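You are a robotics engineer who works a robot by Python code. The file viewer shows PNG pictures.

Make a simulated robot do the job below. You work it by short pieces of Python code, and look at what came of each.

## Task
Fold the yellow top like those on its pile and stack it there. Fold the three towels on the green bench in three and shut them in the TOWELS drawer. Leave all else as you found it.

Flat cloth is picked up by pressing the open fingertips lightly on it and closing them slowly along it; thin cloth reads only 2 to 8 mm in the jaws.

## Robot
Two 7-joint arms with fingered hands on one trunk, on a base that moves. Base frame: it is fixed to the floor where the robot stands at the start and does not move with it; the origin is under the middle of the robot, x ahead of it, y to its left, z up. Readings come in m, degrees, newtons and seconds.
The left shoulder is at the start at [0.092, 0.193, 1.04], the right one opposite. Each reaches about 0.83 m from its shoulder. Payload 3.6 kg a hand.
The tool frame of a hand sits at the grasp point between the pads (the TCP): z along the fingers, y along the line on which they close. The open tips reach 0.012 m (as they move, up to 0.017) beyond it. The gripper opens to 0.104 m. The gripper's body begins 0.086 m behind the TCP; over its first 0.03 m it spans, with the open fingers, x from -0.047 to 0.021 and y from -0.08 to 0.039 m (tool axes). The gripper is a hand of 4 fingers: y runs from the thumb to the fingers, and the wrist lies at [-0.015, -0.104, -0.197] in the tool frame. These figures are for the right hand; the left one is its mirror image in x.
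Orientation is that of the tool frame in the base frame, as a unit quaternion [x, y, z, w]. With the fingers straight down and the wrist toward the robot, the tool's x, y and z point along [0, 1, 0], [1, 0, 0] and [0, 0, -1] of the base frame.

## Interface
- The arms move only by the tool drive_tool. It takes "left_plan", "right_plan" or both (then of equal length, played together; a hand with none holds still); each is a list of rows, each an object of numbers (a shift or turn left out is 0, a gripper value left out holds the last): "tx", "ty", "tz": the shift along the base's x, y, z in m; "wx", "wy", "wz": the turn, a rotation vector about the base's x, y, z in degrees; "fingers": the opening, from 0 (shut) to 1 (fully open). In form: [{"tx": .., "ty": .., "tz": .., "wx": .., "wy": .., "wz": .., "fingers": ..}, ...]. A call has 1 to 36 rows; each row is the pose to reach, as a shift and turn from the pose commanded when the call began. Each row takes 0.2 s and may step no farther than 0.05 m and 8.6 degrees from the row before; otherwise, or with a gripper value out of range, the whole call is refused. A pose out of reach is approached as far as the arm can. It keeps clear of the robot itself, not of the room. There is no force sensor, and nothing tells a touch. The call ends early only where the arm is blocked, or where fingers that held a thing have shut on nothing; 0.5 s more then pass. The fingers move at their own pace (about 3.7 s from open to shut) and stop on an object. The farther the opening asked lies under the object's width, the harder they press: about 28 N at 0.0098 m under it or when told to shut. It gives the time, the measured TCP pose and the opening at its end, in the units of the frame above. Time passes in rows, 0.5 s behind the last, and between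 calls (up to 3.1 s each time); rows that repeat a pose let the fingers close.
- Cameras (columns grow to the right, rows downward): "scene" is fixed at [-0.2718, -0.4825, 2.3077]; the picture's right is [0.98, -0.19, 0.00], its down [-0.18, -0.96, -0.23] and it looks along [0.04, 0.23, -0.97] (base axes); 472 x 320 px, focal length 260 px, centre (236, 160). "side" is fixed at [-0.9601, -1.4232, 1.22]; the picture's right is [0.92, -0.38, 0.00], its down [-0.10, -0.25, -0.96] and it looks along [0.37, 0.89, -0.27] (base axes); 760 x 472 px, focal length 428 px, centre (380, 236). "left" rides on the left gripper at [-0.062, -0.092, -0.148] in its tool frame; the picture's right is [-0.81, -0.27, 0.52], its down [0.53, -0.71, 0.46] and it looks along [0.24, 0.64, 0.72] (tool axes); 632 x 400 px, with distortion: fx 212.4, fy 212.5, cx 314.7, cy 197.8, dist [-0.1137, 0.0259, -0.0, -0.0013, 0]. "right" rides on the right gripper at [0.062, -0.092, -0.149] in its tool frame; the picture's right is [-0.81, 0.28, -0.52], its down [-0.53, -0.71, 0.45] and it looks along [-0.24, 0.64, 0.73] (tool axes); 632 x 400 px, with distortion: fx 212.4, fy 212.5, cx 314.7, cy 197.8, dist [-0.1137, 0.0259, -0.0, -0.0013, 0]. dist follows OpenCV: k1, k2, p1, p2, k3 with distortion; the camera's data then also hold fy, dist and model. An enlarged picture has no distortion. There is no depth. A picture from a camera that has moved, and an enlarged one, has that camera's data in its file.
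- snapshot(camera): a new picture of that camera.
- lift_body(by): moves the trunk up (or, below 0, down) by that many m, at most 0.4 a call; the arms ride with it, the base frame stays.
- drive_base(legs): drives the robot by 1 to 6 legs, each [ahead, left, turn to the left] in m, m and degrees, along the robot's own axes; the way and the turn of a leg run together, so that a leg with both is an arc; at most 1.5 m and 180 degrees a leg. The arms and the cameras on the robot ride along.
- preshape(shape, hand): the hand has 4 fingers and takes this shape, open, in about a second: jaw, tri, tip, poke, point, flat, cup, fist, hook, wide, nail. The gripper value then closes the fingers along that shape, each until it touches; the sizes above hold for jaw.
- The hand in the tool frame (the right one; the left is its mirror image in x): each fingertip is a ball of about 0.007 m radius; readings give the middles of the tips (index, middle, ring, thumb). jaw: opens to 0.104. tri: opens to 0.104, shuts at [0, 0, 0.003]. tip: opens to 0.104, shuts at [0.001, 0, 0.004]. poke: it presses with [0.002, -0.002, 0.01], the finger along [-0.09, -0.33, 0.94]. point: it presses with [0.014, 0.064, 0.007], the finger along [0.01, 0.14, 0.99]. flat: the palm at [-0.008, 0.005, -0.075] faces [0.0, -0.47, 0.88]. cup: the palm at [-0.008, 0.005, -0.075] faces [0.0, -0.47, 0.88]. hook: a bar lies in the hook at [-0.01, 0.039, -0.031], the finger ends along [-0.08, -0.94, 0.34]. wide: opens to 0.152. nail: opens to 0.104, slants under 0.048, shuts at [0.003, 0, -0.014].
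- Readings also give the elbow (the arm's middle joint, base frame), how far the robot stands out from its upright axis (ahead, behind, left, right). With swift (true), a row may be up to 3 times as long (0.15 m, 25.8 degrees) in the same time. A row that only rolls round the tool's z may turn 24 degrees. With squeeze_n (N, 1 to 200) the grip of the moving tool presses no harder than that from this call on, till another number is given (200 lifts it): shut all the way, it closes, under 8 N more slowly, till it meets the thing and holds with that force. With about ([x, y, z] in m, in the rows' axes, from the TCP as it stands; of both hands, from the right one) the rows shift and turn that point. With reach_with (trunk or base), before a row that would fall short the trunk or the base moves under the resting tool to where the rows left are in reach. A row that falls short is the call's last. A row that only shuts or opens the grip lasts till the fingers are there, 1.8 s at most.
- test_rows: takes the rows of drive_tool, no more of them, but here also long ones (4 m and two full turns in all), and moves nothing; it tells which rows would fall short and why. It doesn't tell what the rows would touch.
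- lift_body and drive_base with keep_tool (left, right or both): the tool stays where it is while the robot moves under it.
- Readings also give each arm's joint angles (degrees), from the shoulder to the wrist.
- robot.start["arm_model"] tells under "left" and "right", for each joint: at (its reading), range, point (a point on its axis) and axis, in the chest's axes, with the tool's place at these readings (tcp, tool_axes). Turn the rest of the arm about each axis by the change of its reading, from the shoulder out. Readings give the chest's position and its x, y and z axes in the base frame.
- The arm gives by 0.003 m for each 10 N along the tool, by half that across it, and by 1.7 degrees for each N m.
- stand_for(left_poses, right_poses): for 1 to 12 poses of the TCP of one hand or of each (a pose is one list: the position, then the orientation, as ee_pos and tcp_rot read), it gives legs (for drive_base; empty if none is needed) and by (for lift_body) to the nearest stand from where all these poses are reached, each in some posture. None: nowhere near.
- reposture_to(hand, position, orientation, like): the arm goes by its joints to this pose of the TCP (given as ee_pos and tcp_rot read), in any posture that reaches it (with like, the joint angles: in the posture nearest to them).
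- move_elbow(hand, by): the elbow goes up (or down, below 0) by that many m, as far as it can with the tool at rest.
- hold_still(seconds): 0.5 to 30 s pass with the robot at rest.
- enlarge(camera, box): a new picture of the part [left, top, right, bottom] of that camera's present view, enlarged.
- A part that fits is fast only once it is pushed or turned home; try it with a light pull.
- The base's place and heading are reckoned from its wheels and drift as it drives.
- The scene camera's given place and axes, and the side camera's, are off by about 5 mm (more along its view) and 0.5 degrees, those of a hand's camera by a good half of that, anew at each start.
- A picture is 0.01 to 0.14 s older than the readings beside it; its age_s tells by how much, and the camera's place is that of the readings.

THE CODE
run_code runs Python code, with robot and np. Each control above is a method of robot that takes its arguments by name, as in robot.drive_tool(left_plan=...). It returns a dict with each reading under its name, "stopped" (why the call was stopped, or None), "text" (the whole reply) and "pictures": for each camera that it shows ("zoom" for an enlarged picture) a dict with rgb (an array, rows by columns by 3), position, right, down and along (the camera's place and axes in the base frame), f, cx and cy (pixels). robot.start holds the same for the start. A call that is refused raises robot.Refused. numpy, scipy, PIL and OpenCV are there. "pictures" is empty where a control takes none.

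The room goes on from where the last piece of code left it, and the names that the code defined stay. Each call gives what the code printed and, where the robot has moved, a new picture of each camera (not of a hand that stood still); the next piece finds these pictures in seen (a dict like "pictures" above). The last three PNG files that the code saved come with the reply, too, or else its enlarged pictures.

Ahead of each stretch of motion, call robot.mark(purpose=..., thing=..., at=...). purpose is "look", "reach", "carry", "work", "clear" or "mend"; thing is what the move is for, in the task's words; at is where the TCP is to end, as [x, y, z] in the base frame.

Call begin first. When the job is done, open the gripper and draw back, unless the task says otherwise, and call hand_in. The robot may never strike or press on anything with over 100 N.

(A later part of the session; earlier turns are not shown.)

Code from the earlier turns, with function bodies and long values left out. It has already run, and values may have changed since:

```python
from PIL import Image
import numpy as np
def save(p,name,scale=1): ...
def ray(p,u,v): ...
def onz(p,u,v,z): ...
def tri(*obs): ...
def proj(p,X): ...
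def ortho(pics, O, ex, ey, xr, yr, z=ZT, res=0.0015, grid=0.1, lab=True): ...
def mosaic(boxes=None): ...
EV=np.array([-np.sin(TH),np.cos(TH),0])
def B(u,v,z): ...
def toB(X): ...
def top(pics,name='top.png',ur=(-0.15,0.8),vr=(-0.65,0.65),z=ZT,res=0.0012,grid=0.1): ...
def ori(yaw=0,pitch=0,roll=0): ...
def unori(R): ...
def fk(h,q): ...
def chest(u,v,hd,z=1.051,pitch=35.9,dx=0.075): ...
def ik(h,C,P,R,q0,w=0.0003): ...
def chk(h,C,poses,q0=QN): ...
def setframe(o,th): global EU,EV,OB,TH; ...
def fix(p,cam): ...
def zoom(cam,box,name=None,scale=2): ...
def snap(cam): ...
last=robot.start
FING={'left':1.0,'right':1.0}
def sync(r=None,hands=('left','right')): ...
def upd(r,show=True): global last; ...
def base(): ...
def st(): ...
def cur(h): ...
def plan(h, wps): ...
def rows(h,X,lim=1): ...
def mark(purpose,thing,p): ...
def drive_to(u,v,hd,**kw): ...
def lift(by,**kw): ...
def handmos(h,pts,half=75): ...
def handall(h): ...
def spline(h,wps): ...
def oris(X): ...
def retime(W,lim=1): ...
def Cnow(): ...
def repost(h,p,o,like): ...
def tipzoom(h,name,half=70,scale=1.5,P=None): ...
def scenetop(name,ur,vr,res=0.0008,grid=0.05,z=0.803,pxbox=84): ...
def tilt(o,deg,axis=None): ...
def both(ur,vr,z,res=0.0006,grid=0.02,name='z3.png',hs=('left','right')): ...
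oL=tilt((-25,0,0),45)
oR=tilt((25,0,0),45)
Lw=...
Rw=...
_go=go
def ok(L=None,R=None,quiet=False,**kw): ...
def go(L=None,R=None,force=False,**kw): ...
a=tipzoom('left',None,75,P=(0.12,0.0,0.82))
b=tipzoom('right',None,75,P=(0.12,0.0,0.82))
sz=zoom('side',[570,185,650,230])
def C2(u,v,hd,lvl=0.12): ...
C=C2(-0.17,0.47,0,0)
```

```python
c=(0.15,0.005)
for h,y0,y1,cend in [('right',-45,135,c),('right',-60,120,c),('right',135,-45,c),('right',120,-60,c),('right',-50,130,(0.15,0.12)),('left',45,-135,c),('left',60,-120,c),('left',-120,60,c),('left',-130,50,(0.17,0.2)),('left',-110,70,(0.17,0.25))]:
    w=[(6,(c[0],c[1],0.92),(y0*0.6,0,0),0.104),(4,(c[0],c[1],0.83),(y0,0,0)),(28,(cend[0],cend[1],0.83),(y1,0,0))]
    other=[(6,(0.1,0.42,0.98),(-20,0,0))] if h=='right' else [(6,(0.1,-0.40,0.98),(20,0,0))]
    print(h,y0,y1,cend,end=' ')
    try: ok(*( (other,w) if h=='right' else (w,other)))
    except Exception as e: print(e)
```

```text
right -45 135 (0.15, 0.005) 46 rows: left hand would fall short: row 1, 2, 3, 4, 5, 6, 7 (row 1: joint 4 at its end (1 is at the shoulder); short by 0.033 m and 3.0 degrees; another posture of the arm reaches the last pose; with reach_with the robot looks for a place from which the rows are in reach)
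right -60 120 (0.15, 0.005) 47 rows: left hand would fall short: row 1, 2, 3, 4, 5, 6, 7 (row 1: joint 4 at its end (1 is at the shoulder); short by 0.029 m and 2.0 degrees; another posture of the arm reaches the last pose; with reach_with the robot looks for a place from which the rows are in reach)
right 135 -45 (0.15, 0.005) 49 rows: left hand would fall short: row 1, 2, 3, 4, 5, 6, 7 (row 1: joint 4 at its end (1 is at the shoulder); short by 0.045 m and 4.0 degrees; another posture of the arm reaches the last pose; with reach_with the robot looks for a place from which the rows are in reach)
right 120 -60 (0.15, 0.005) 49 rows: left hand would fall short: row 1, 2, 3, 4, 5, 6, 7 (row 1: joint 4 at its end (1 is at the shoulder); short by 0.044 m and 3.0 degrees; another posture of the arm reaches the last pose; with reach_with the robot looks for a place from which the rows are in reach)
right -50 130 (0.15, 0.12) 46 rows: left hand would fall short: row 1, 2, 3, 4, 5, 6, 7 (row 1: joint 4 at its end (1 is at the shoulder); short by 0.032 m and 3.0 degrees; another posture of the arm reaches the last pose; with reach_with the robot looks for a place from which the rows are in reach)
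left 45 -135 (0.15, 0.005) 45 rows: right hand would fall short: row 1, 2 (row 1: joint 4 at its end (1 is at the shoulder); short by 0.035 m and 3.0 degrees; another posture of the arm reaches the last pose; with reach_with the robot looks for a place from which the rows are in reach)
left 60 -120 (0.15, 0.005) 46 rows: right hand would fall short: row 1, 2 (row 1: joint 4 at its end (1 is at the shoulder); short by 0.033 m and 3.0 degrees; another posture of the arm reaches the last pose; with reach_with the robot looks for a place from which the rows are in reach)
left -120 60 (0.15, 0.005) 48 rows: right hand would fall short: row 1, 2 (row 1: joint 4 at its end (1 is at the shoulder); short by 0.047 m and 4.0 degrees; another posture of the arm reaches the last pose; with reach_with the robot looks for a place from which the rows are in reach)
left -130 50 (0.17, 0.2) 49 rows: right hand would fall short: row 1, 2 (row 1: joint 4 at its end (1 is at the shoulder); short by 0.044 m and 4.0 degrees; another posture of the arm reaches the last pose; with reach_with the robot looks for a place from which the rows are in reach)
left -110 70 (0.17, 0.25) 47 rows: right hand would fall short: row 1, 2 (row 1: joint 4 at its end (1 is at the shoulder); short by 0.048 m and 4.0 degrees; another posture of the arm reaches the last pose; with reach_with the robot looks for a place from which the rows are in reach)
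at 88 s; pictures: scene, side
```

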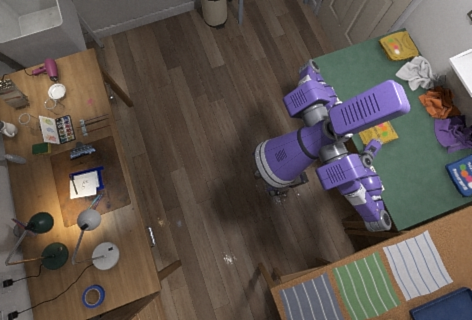

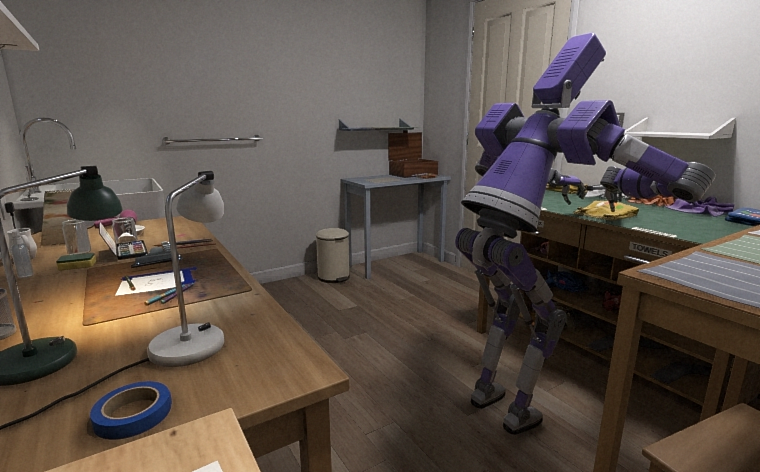

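```python
Lw=[(3,(0.085,0.06,0.895),(-40,14,6),0.06),(7,(0.145,0.012,0.90),(-95,0,0),0.104),(3,(0.148,0.008,0.86),(-105,0,0)),(3,(0.148,0.008,0.826))]
Rw=[(3,(0.09,-0.16,0.90),(32,15,-6)),(6,(0.17,-0.30,0.96),(30,0,0),0.05)]
print(ok(Lw+[(28,(0.20,0.27,0.826),(75,0,0))],Rw))
mark('reach','yellow top',(0.148,0.008,0.826))
go(Lw,Rw)
print(last['left_fingertips'])
_=zoom('side',[570,185,650,230],'z3.png',1.3)
_=tipzoom('right','z2.png',50,P=(0.15,0.0,0.82));_=tipzoom('left','z1.png',130)
```

```text
48 rows: every row is in reach
True
t 92.4 stopped None base [-0.384  0.015  0.13 ] chest [-0.33   0.013  1.164] pitch 29.2 out [0.63, 0.26, 0.35, 0.54]
  left [0.1478 0.008  0.8262] [-104.7   -0.     0. ] gap 0.0983 dev mm [-0.2 -0.   0.2] q [101  22 -84  69 109 -66 -67] el [-0.03  0.3   1.06]
  right [ 0.1687 -0.3002  0.9602] [30.2 -0.2 -0.1] gap 0.0491 dev mm [-1.3 -0.2  0.2] q [106  71 -73  98  89 -58  -5] el [-0.18 -0.46  1.13]
[[-0.006, 0.0572, 0.0031], [0.0106, 0.0587, 0.0042], [0.0266, 0.06, -0.0002], [0.0001, -0.0603, 0.0014]]
at 92 s; pictures: scene, right, left, side, z3.png, z2.png, z1.png
```

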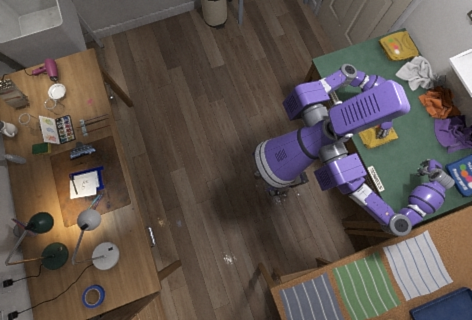

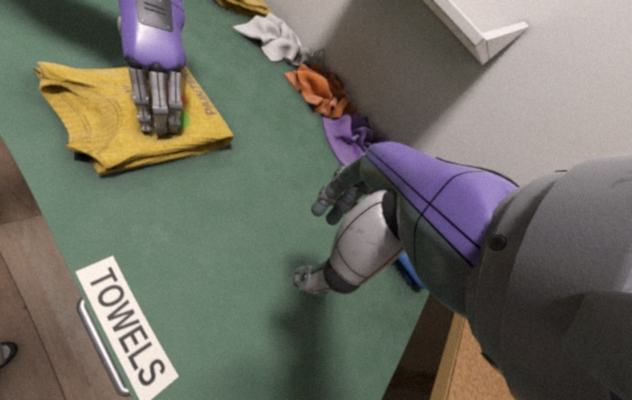

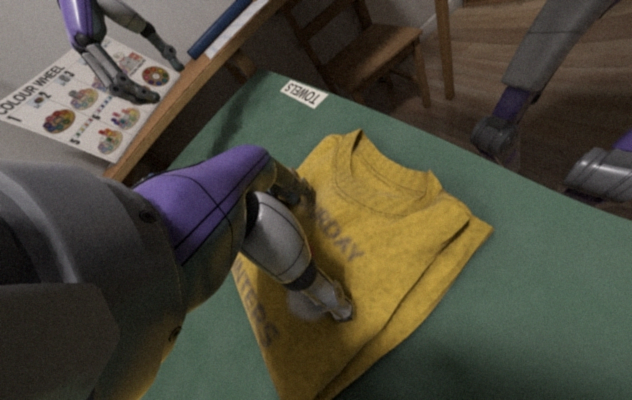

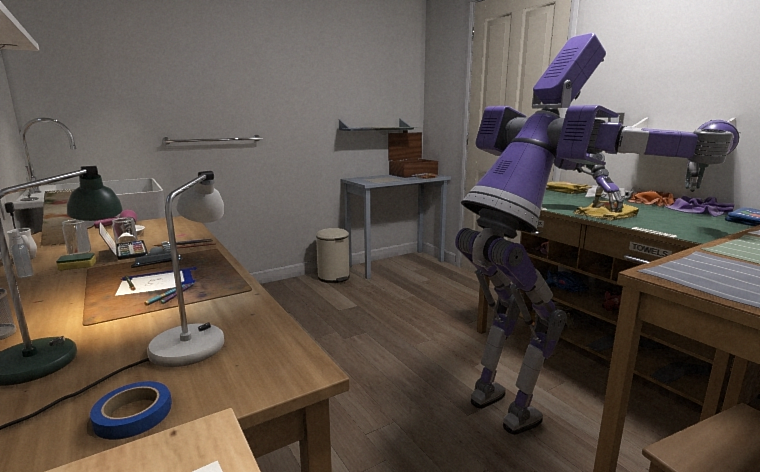

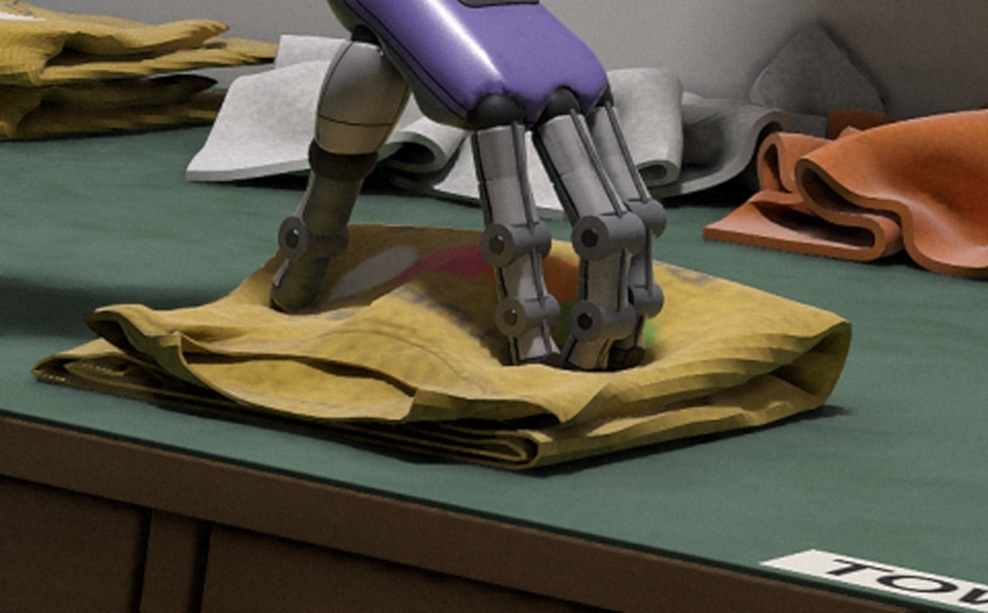

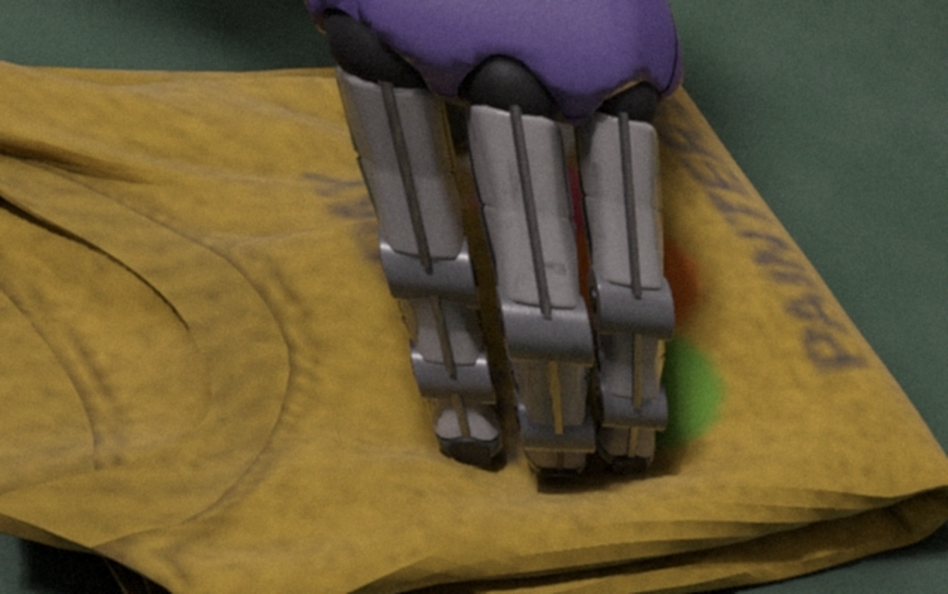

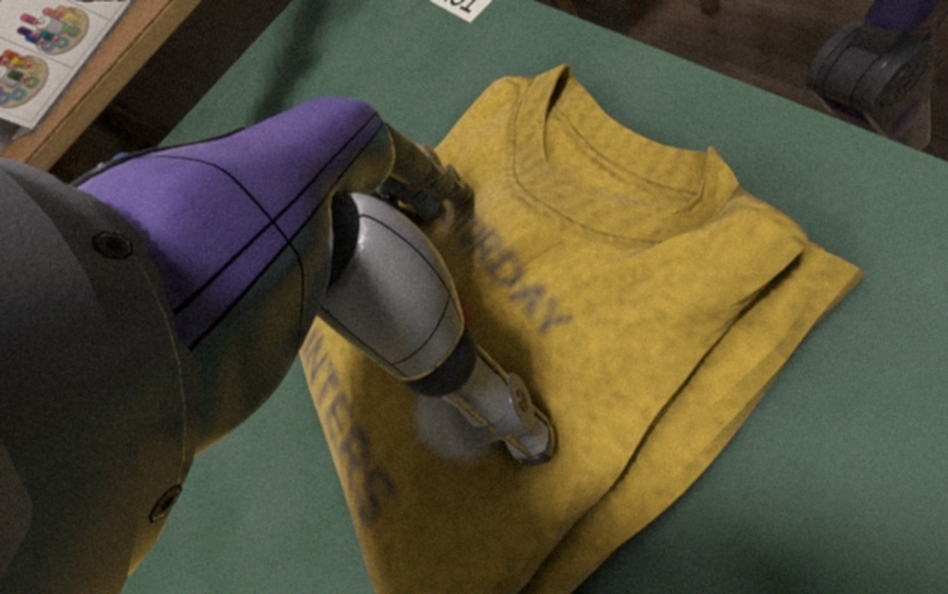

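```python
mark('work','yellow top',(0.20,0.27,0.823))
go(L=[(1,(0.148,0.008,0.8225),(-105,2,0)),(7,(0.165,0.04,0.8225),(-70,2,0))])
_=zoom('side',[560,185,640,230],'z3.png',1.3)
_=tipzoom('right','z2.png',50,P=(0.16,0.04,0.82));_=tipzoom('left','z1.png',130)
```

```text
t 95.4 stopped None base [-0.384  0.015  0.13 ] chest [-0.33   0.013  1.165] pitch 29.1 out [0.62, 0.26, 0.41, 0.54]
  left [0.1652 0.0403 0.8228] [-69.9   2.3  -0.3] gap 0.0972 dev mm [0.2 0.3 0.3] q [102  35 -89  86  92 -43 -25] el [-0.05  0.36  1.07]
  right [ 0.1686 -0.3001  0.9603] [30.2 -0.2 -0.1] gap 0.0491 dev mm [-1.4 -0.1  0.3] q [106  71 -73  98  89 -58  -5] el [-0.18 -0.46  1.13]
at 96 s; pictures: scene, left, side, z3.png, z2.png, z1.png
```

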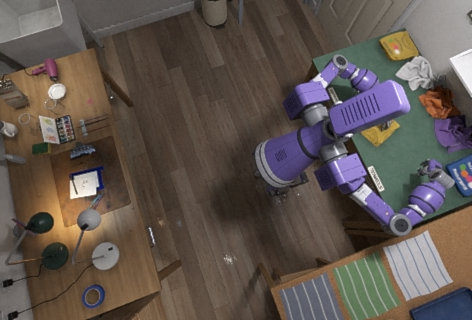

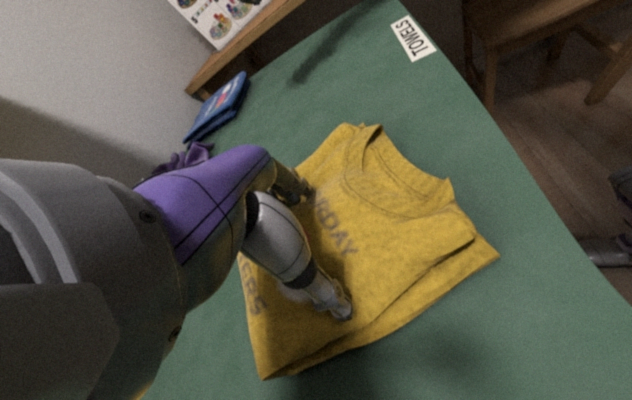

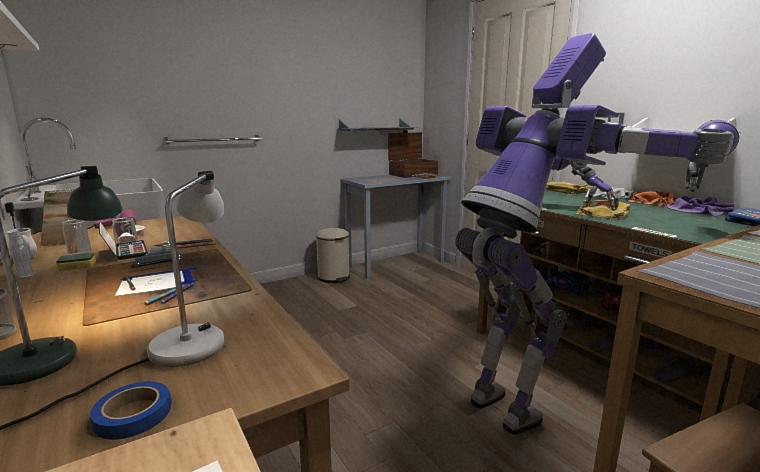

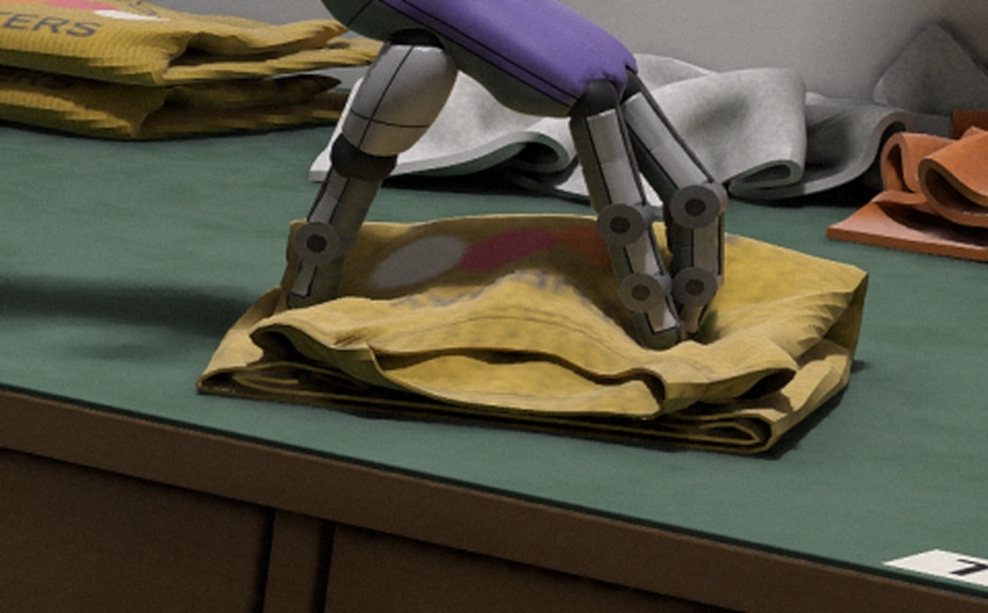

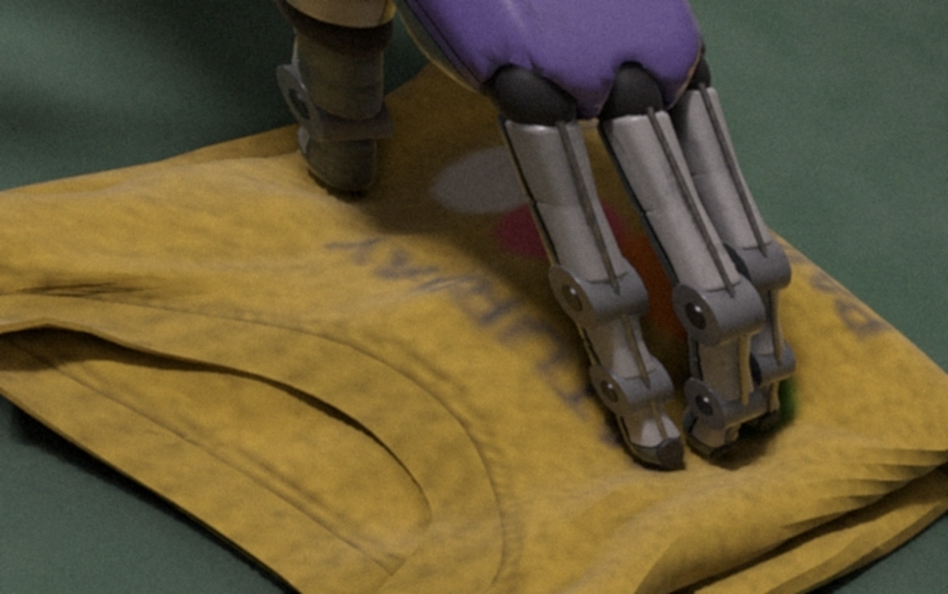

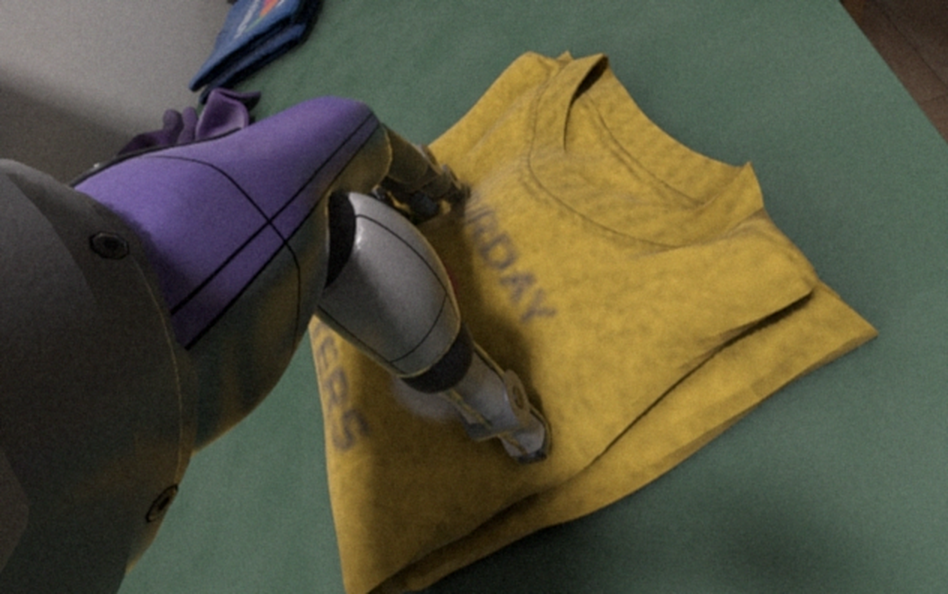

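```python
go(L=[(1,(0.165,0.04,0.8195),(-70,4.5,0)),(9,(0.18,0.075,0.8195),(-20,4.5,0))])
print(last['left_fingertips'])
_=zoom('side',[555,185,635,230],'z3.png',1.3)
_=tipzoom('left','z1.png',130)
```

```text
t 99.1 stopped None base [-0.384  0.015  0.13 ] chest [-0.33   0.013  1.164] pitch 29.2 out [0.64, 0.26, 0.43, 0.54]
  left [0.1805 0.0754 0.8204] [-19.7   4.4  -0.1] gap 0.0929 dev mm [0.5 0.4 0.9] q [ 95  39 -86 103  35 -57  57] el [-0.07  0.38  1.05]
  right [ 0.1686 -0.3001  0.9604] [30.2 -0.2 -0.1] gap 0.0491 dev mm [-1.4 -0.1  0.4] q [106  71 -73  98  89 -58  -5] el [-0.18 -0.46  1.13]
[[-0.006, 0.0572, 0.0031], [0.0114, 0.0589, 0.0036], [0.0266, 0.06, -0.0002], [0.0014, -0.0558, 0.0016]]
at 101 s; pictures: scene, left, side, z3.png, z1.png
```

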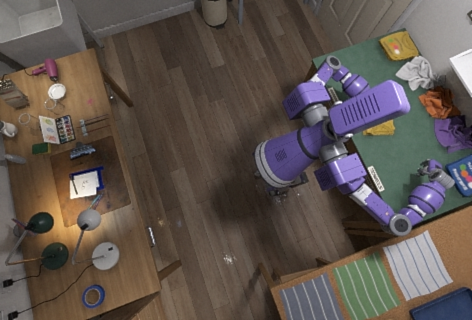

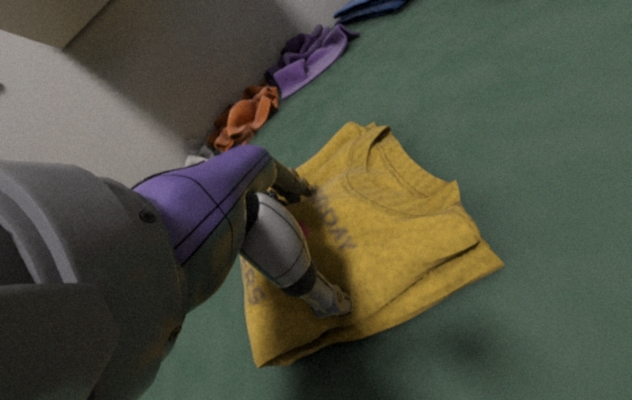

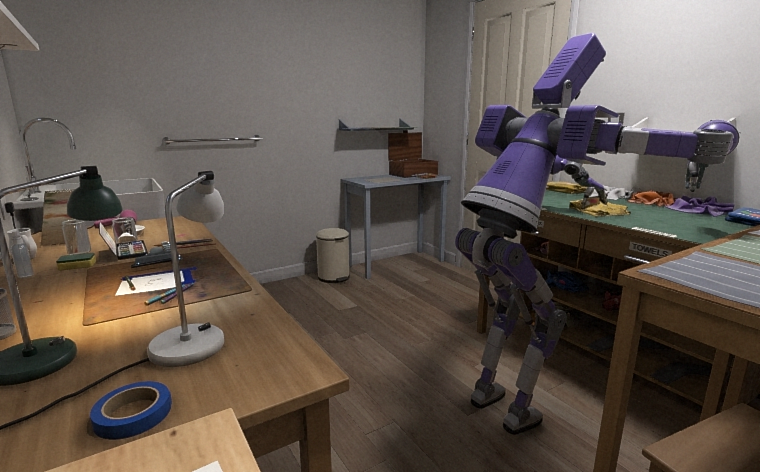

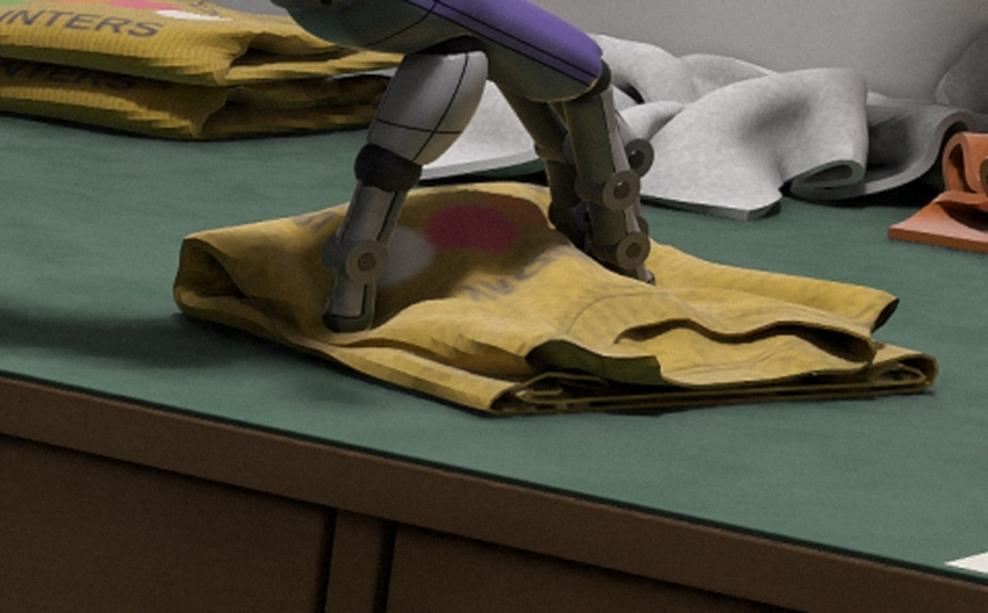

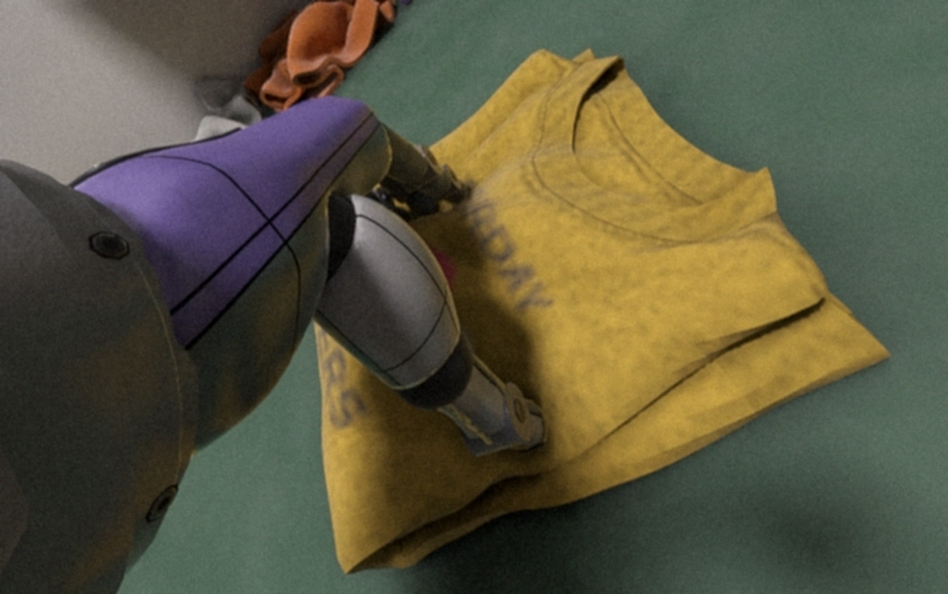

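```python
Lw=[(10,(0.195,0.17,0.8195),(35,4.5,0)),(11,(0.20,0.29,0.8195),(86,4.5,0))]
if not ok(Lw): 
    Lw=[(10,(0.195,0.17,0.8195),(30,4.5,0)),(10,(0.20,0.30,0.8195),(76,4.5,0))]
go(Lw)
_=scenetop('z2.png',(0.0,0.72),(0.1,0.62),z=0.82,res=0.0008)
_=tipzoom('left','z1.png',130)
```

```text
21 rows: every row is in reach
t 108.6 stopped None base [-0.384  0.015  0.13 ] chest [-0.33   0.013  1.165] pitch 29.1 out [0.66, 0.26, 0.4, 0.54]
  left [0.2001 0.2897 0.82  ] [86.3  4.4 -0.1] gap 0.0929 dev mm [ 0.1 -0.3  0.5] q [  90   30  -69   75   30 -112  120] el [-0.06  0.34  1.03]
  right [ 0.1685 -0.3003  0.9602] [30.2 -0.2 -0.1] gap 0.0491 dev mm [-1.5 -0.3  0.2] q [106  71 -73  98  89 -58  -5] el [-0.18 -0.46  1.13]
at 113 s; pictures: scene, left, side, z2.png, z1.png
```

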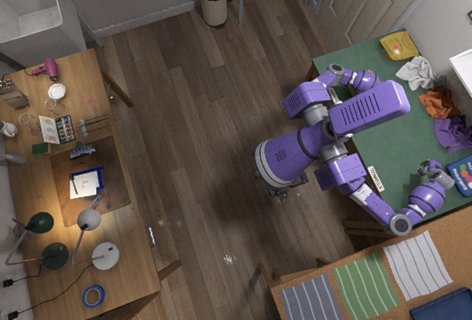

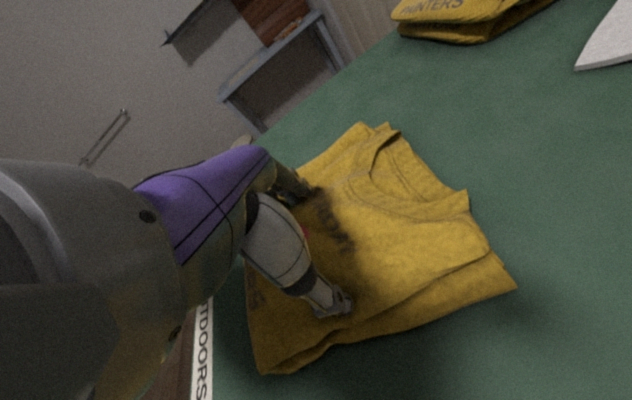

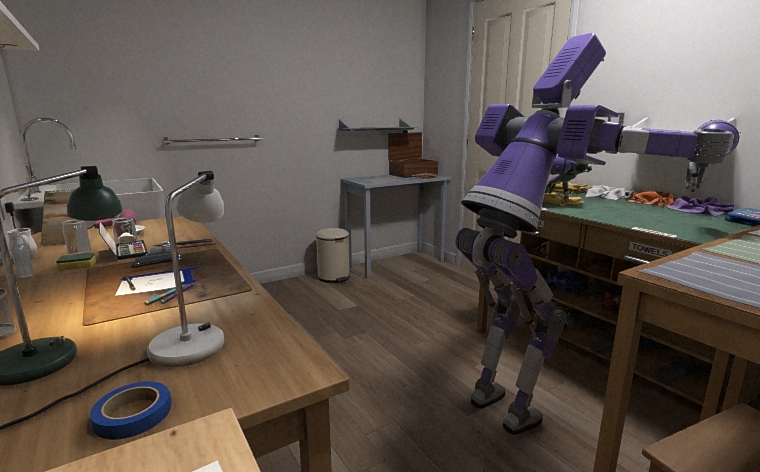

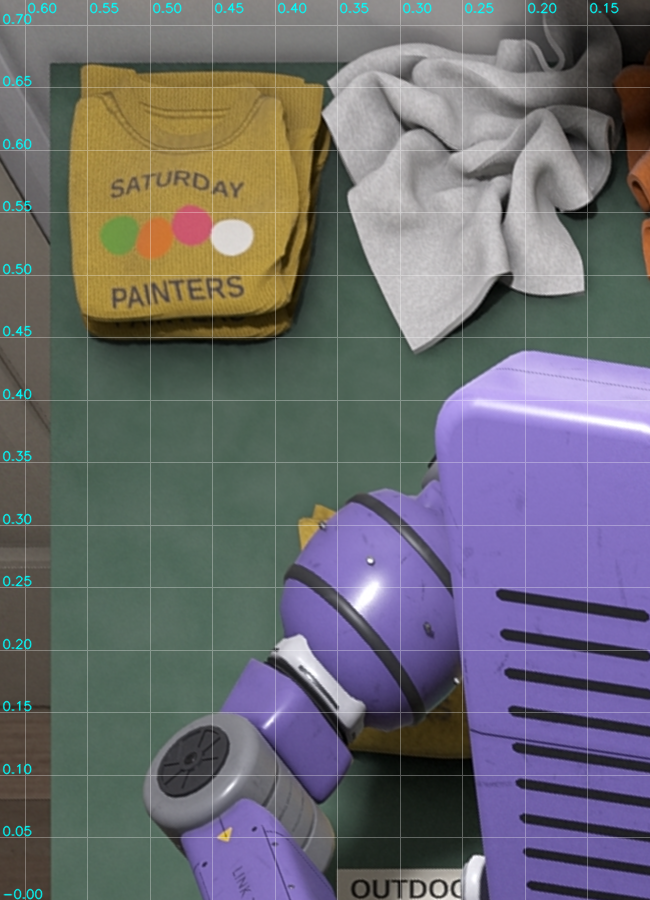

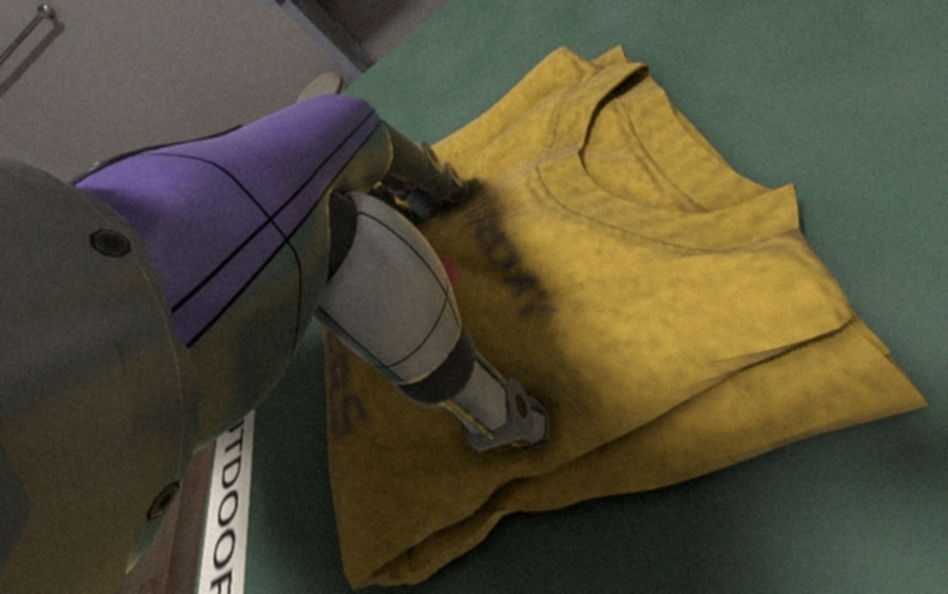

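```python
mark('clear','yellow top',(0.2,0.2,0.97))
Lw=[(3,(0.20,0.29,0.875),(84,4,0)),(12,(0.14,0.12,0.97),(-25,0,0),0.06)]
Rw=[(15,(0.14,-0.12,0.97),(25,0,0),0.055)]
go(Lw,Rw)
sd=zoom('side',[440,200,640,440],'z3.png',1.2)
_=scenetop('z2.png',(0.0,0.72),(0.1,0.62),z=0.82,res=0.0008)
_=tipzoom('right','z1.png',50,P=(0.2,0.29,0.82))
```

```text
t 118.5 stopped None base [-0.384  0.015  0.13 ] chest [-0.33   0.013  1.165] pitch 29.1 out [0.6, 0.26, 0.48, 0.5]
  left [0.1402 0.1199 0.9698] [-24.8   0.1   0.2] gap 0.0629 dev mm [ 0.2 -0.1 -0.2] q [113  50 -81 117  63 -68  45] el [-0.09  0.43  1.14]
  right [ 0.1392 -0.1196  0.9705] [24.8 -0.1 -0.3] gap 0.054 dev mm [-0.8  0.4  0.5] q [110  54 -76 117  65 -69  40] el [-0.11 -0.41  1.13]
at 118 s; pictures: scene, right, left, side, z3.png, z2.png, z1.png
```

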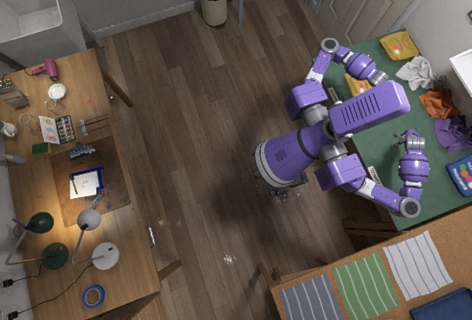

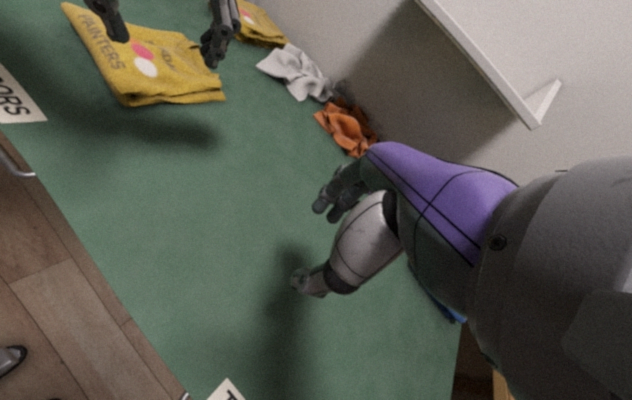

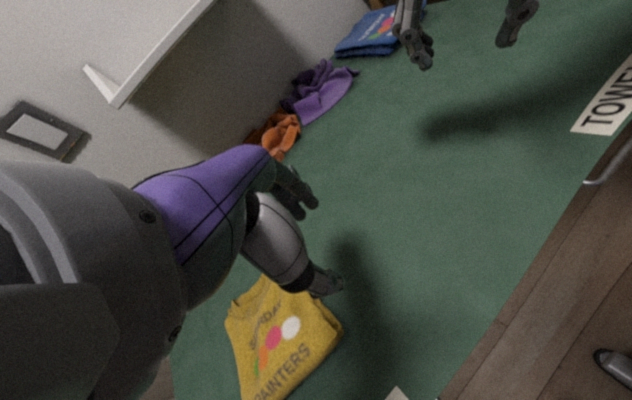

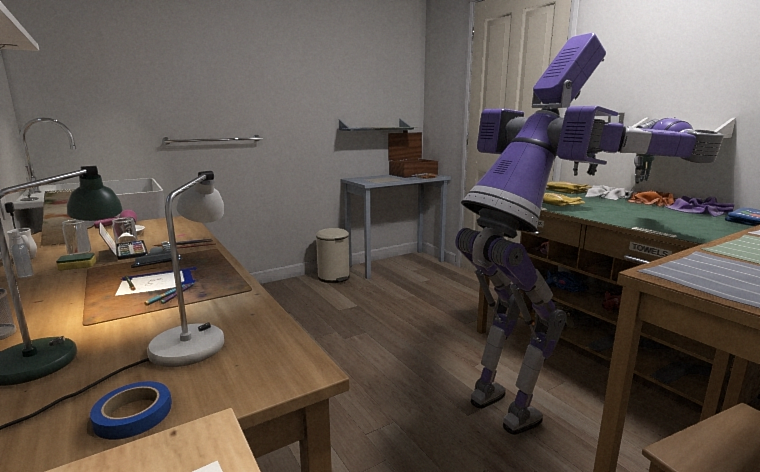

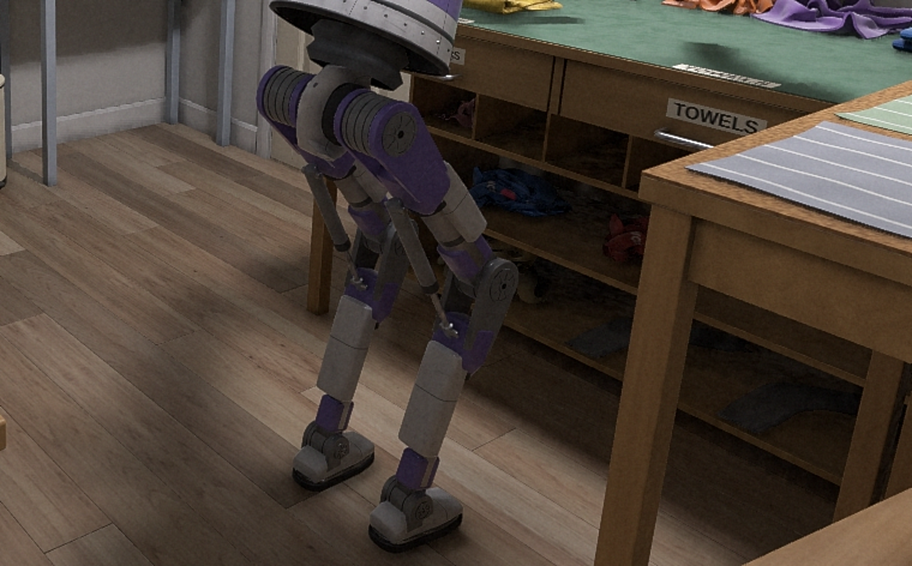

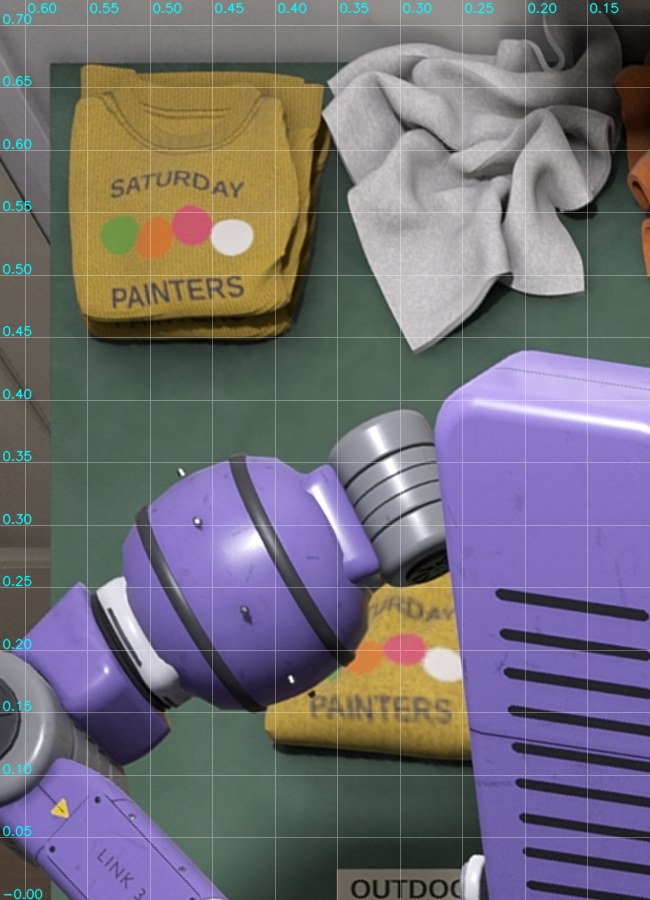

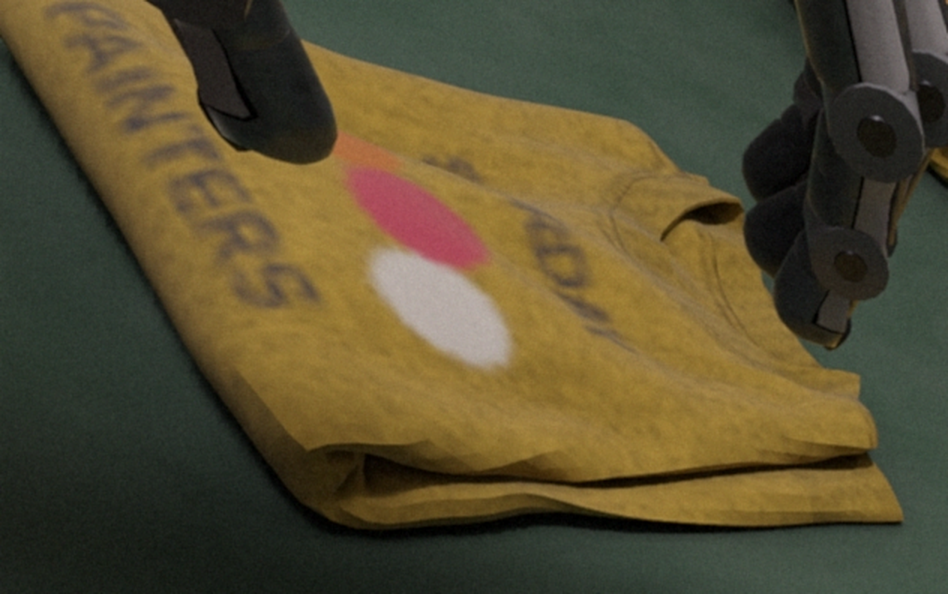

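```python
def onplane(p,u,v,n,P0):
    o,d=ray(p,u,v);return o+d*((P0-o)@n)/(d@n)
bu,bv,_=base()
print('knee',toB(onplane(sd,519/1.2,280/1.2,EV,B(0,bv-0.11,0)))-[bu,bv,0])
print('toe',toB(onz(sd,463/1.2,520/1.2,0.01))-[bu,bv,0])
print('waist',toB(onplane(sd,456/1.2,70/1.2,EV,B(0,bv-0.05,0)))-[bu,bv,0])
print('bench leg',toB(onz(sd,308/1.2,311/1.2,0)),toB(onz(sd,320/1.2,314/1.2,0)))
print('cubby foot',toB(onz(sd,620/1.2,385/1.2,0.0)),toB(onz(sd,505/1.2,328/1.2,0.0)))
zp=zoom('scene',[368,22,428,64]);s5=zoom('side',[535,170,605,205],'z3.png',1.5)
pr=tipzoom('right','z2.png',35,P=(0.55,0.47,0.83))
print('pile white dot',*[toB(x) if i==0 else x for i,x in enumerate(tri((zp,458/2,455/2),(s5,578/1.5,295/1.5)))])
print('pile near-right',*[toB(x) if i==0 else x for i,x in enumerate(tri((zp,408/2,578/2),(s5,622/1.5,375/1.5)))])
print('pile near-left',*[toB(x) if i==0 else x for i,x in enumerate(tri((zp,202/2,275/2),(s5,184/1.5,305/1.5)))])
for n,(x,y) in dict(farL=(605,137),farR=(790,508),shL=(545,150),shR=(727,452)).items(): print(n,toB(onz(zp,x/2,y/2,0.832)))
print('wall',toB(onz(zp,578/2,88/2,0.8)))
for u in(-0.2,-0.17):
  C=C2(u,0.40,0)
  chk('left',C,[(0.29,0.37,0.815,-25,0),(0.40,0.5,1.04,-25,15),(0.62,0.535,0.865,-25,15)],last['left_joint angles'])
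  chk('right',C,[(0.29,0.24,0.815,25,0),(0.40,0.37,1.04,25,15),(0.62,0.405,0.865,25,15)],last['right_joint angles'])
```

```text
knee [ 0.1938 -0.11    0.4261]
toe [ 0.0738 -0.1397  0.01  ]
waist [ 0.0462 -0.05    0.8071]
bench leg [0.0123 0.5804 0.    ] [0.0265 0.5535 0.    ]
cubby foot [ 0.3492 -0.02    0.    ] [0.3532 0.2676 0.    ]
pile white dot [0.5011 0.4219 0.8512] [0.0012, 0.0012]
pile near-right [0.472  0.3843 0.8312] [0.0004, 0.0004]
pile near-left [0.4558 0.5455 0.8351] [0.0009, 0.0009]
farL [0.6559 0.5471 0.832 ]
farR [0.639  0.3575 0.832 ]
shL [0.6283 0.5504 0.832 ]
shR [0.6275 0.3907 0.832 ]
wall [0.6895 0.5903 0.8   ]
left (0.29, 0.37, 0.815, -25, 0) err 0.000 0.0 [ 95  27 -90 110  34 -69  65] elbow [0.14 0.71 1.04]
left (0.4, 0.5, 1.04, -25, 15) err 0.000 0.0 [113  48 -72 108  59 -61  40] elbow [0.1  0.81 1.14]
left (0.62, 0.535, 0.865, -25, 15) err 0.009 6.6 [103   6 -57  12  85 -27 -38] elbow [0.18 0.6  1.08]
right (0.29, 0.24, 0.815, 25, 0) err 0.000 0.0 [ 90  60 -84 118  43 -52  45] elbow [ 0.04 -0.05  1.07]
right (0.4, 0.37, 1.04, 25, 15) err 0.000 0.0 [114  37 -74 106  53 -66  47] elbow [0.14 0.04 1.14]
right (0.62, 0.405, 0.865, 25, 15) err 0.017 9.5 [104  -4 -83  15  80 -17  -4] elbow [0.17 0.26 1.08]
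left (0.29, 0.37, 0.815, -25, 0) err 0.000 0.0 [ 94  28 -90 116  31 -73  68] elbow [0.16 0.71 1.03]
left (0.4, 0.5, 1.04, -25, 15) err 0.000 0.0 [112  51 -72 116  57 -63  44] elbow [0.12 0.82 1.14]
left (0.62, 0.535, 0.865, -25, 15) err 0.000 0.2 [101  12 -58  26  79 -35 -27] elbow [0.2  0.64 1.07]
right (0.29, 0.24, 0.815, 25, 0) err 0.000 0.0 [ 89  63 -84 125  39 -53  49] elbow [ 0.05 -0.06  1.07]
right (0.4, 0.37, 1.04, 25, 15) err 0.000 0.0 [113  39 -73 114  51 -69  52] elbow [0.16 0.03 1.14]
right (0.62, 0.405, 0.865, 25, 15) err 0.004 2.6 [105  -1 -83  21  80 -25  -3] elbow [0.21 0.24 1.08]
at 118 s; pictures: z3.png, z2.png
```

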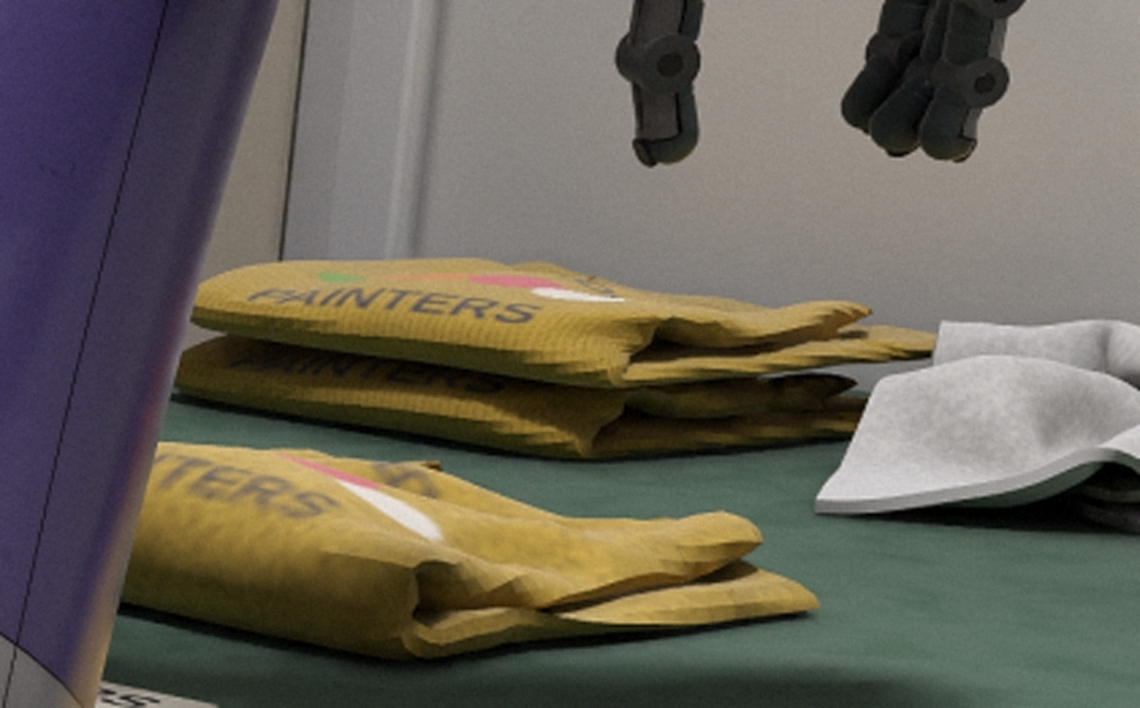

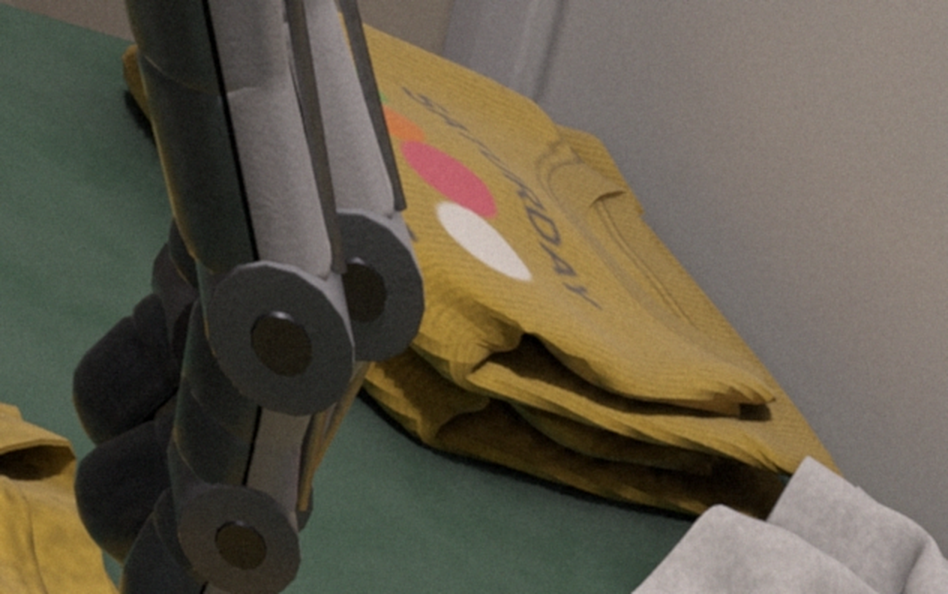

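```python
C=C2(-0.145,0.34,4)
chk('left',C,[(0.29,0.37,0.815,-25,0),(0.40,0.5,1.04,-25,15),(0.615,0.53,0.862,-25,15)],last['left_joint angles'])
chk('right',C,[(0.29,0.24,0.815,25,0),(0.40,0.37,1.04,25,15),(0.615,0.40,0.862,25,15)],last['right_joint angles'])
mark('reach','yellow top',(0.29,0.37,0.815))
drive_to(-0.15,0.335,4)
P=both((0.05,0.45),(0.1,0.52),0.815,name='z1.png')
```

```text
left (0.29, 0.37, 0.815, -25, 0) err 0.000 0.0 [ 92  35 -90 123  30 -71  65] elbow [0.15 0.71 1.03]
left (0.4, 0.5, 1.04, -25, 15) err 0.000 0.0 [111  57 -70 118  63 -59  37] elbow [0.09 0.8  1.14]
left (0.615, 0.53, 0.862, -25, 15) err 0.000 0.1 [ 98  19 -62  38  81 -37 -25] elbow [0.2  0.63 1.06]
right (0.29, 0.24, 0.815, 25, 0) err 0.000 0.0 [ 86  60 -84 132  30 -63  62] elbow [ 0.11 -0.09  1.06]
right (0.4, 0.37, 1.04, 25, 15) err 0.000 0.0 [112  35 -72 118  46 -78  60] elbow [0.22 0.02 1.13]
right (0.615, 0.4, 0.862, 25, 15) err 0.000 0.1 [101   6 -77  42  51 -34  24] elbow [0.24 0.17 1.07]
t 121.9 stopped None base [-0.144  0.331  3.33 ] chest [-0.09   0.337  1.165] pitch 29.1 out [0.6, 0.26, 0.48, 0.5]
  left [0.3731 0.4722 0.9706] [-21.1   0.2   0.1] gap 0.061 dev mm [0. 0. 0.] q [113  50 -81 117  63 -68  45] el [0.12 0.77 1.14]
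  right [0.3854 0.2326 0.971 ] [28.2 -0.1 -0.3] gap 0.054 dev mm [0. 0. 0.] q [110  54 -76 117  65 -69  40] el [ 0.16 -0.08  1.13]
at 122 s; pictures: scene, right, left, side, z1.png
```

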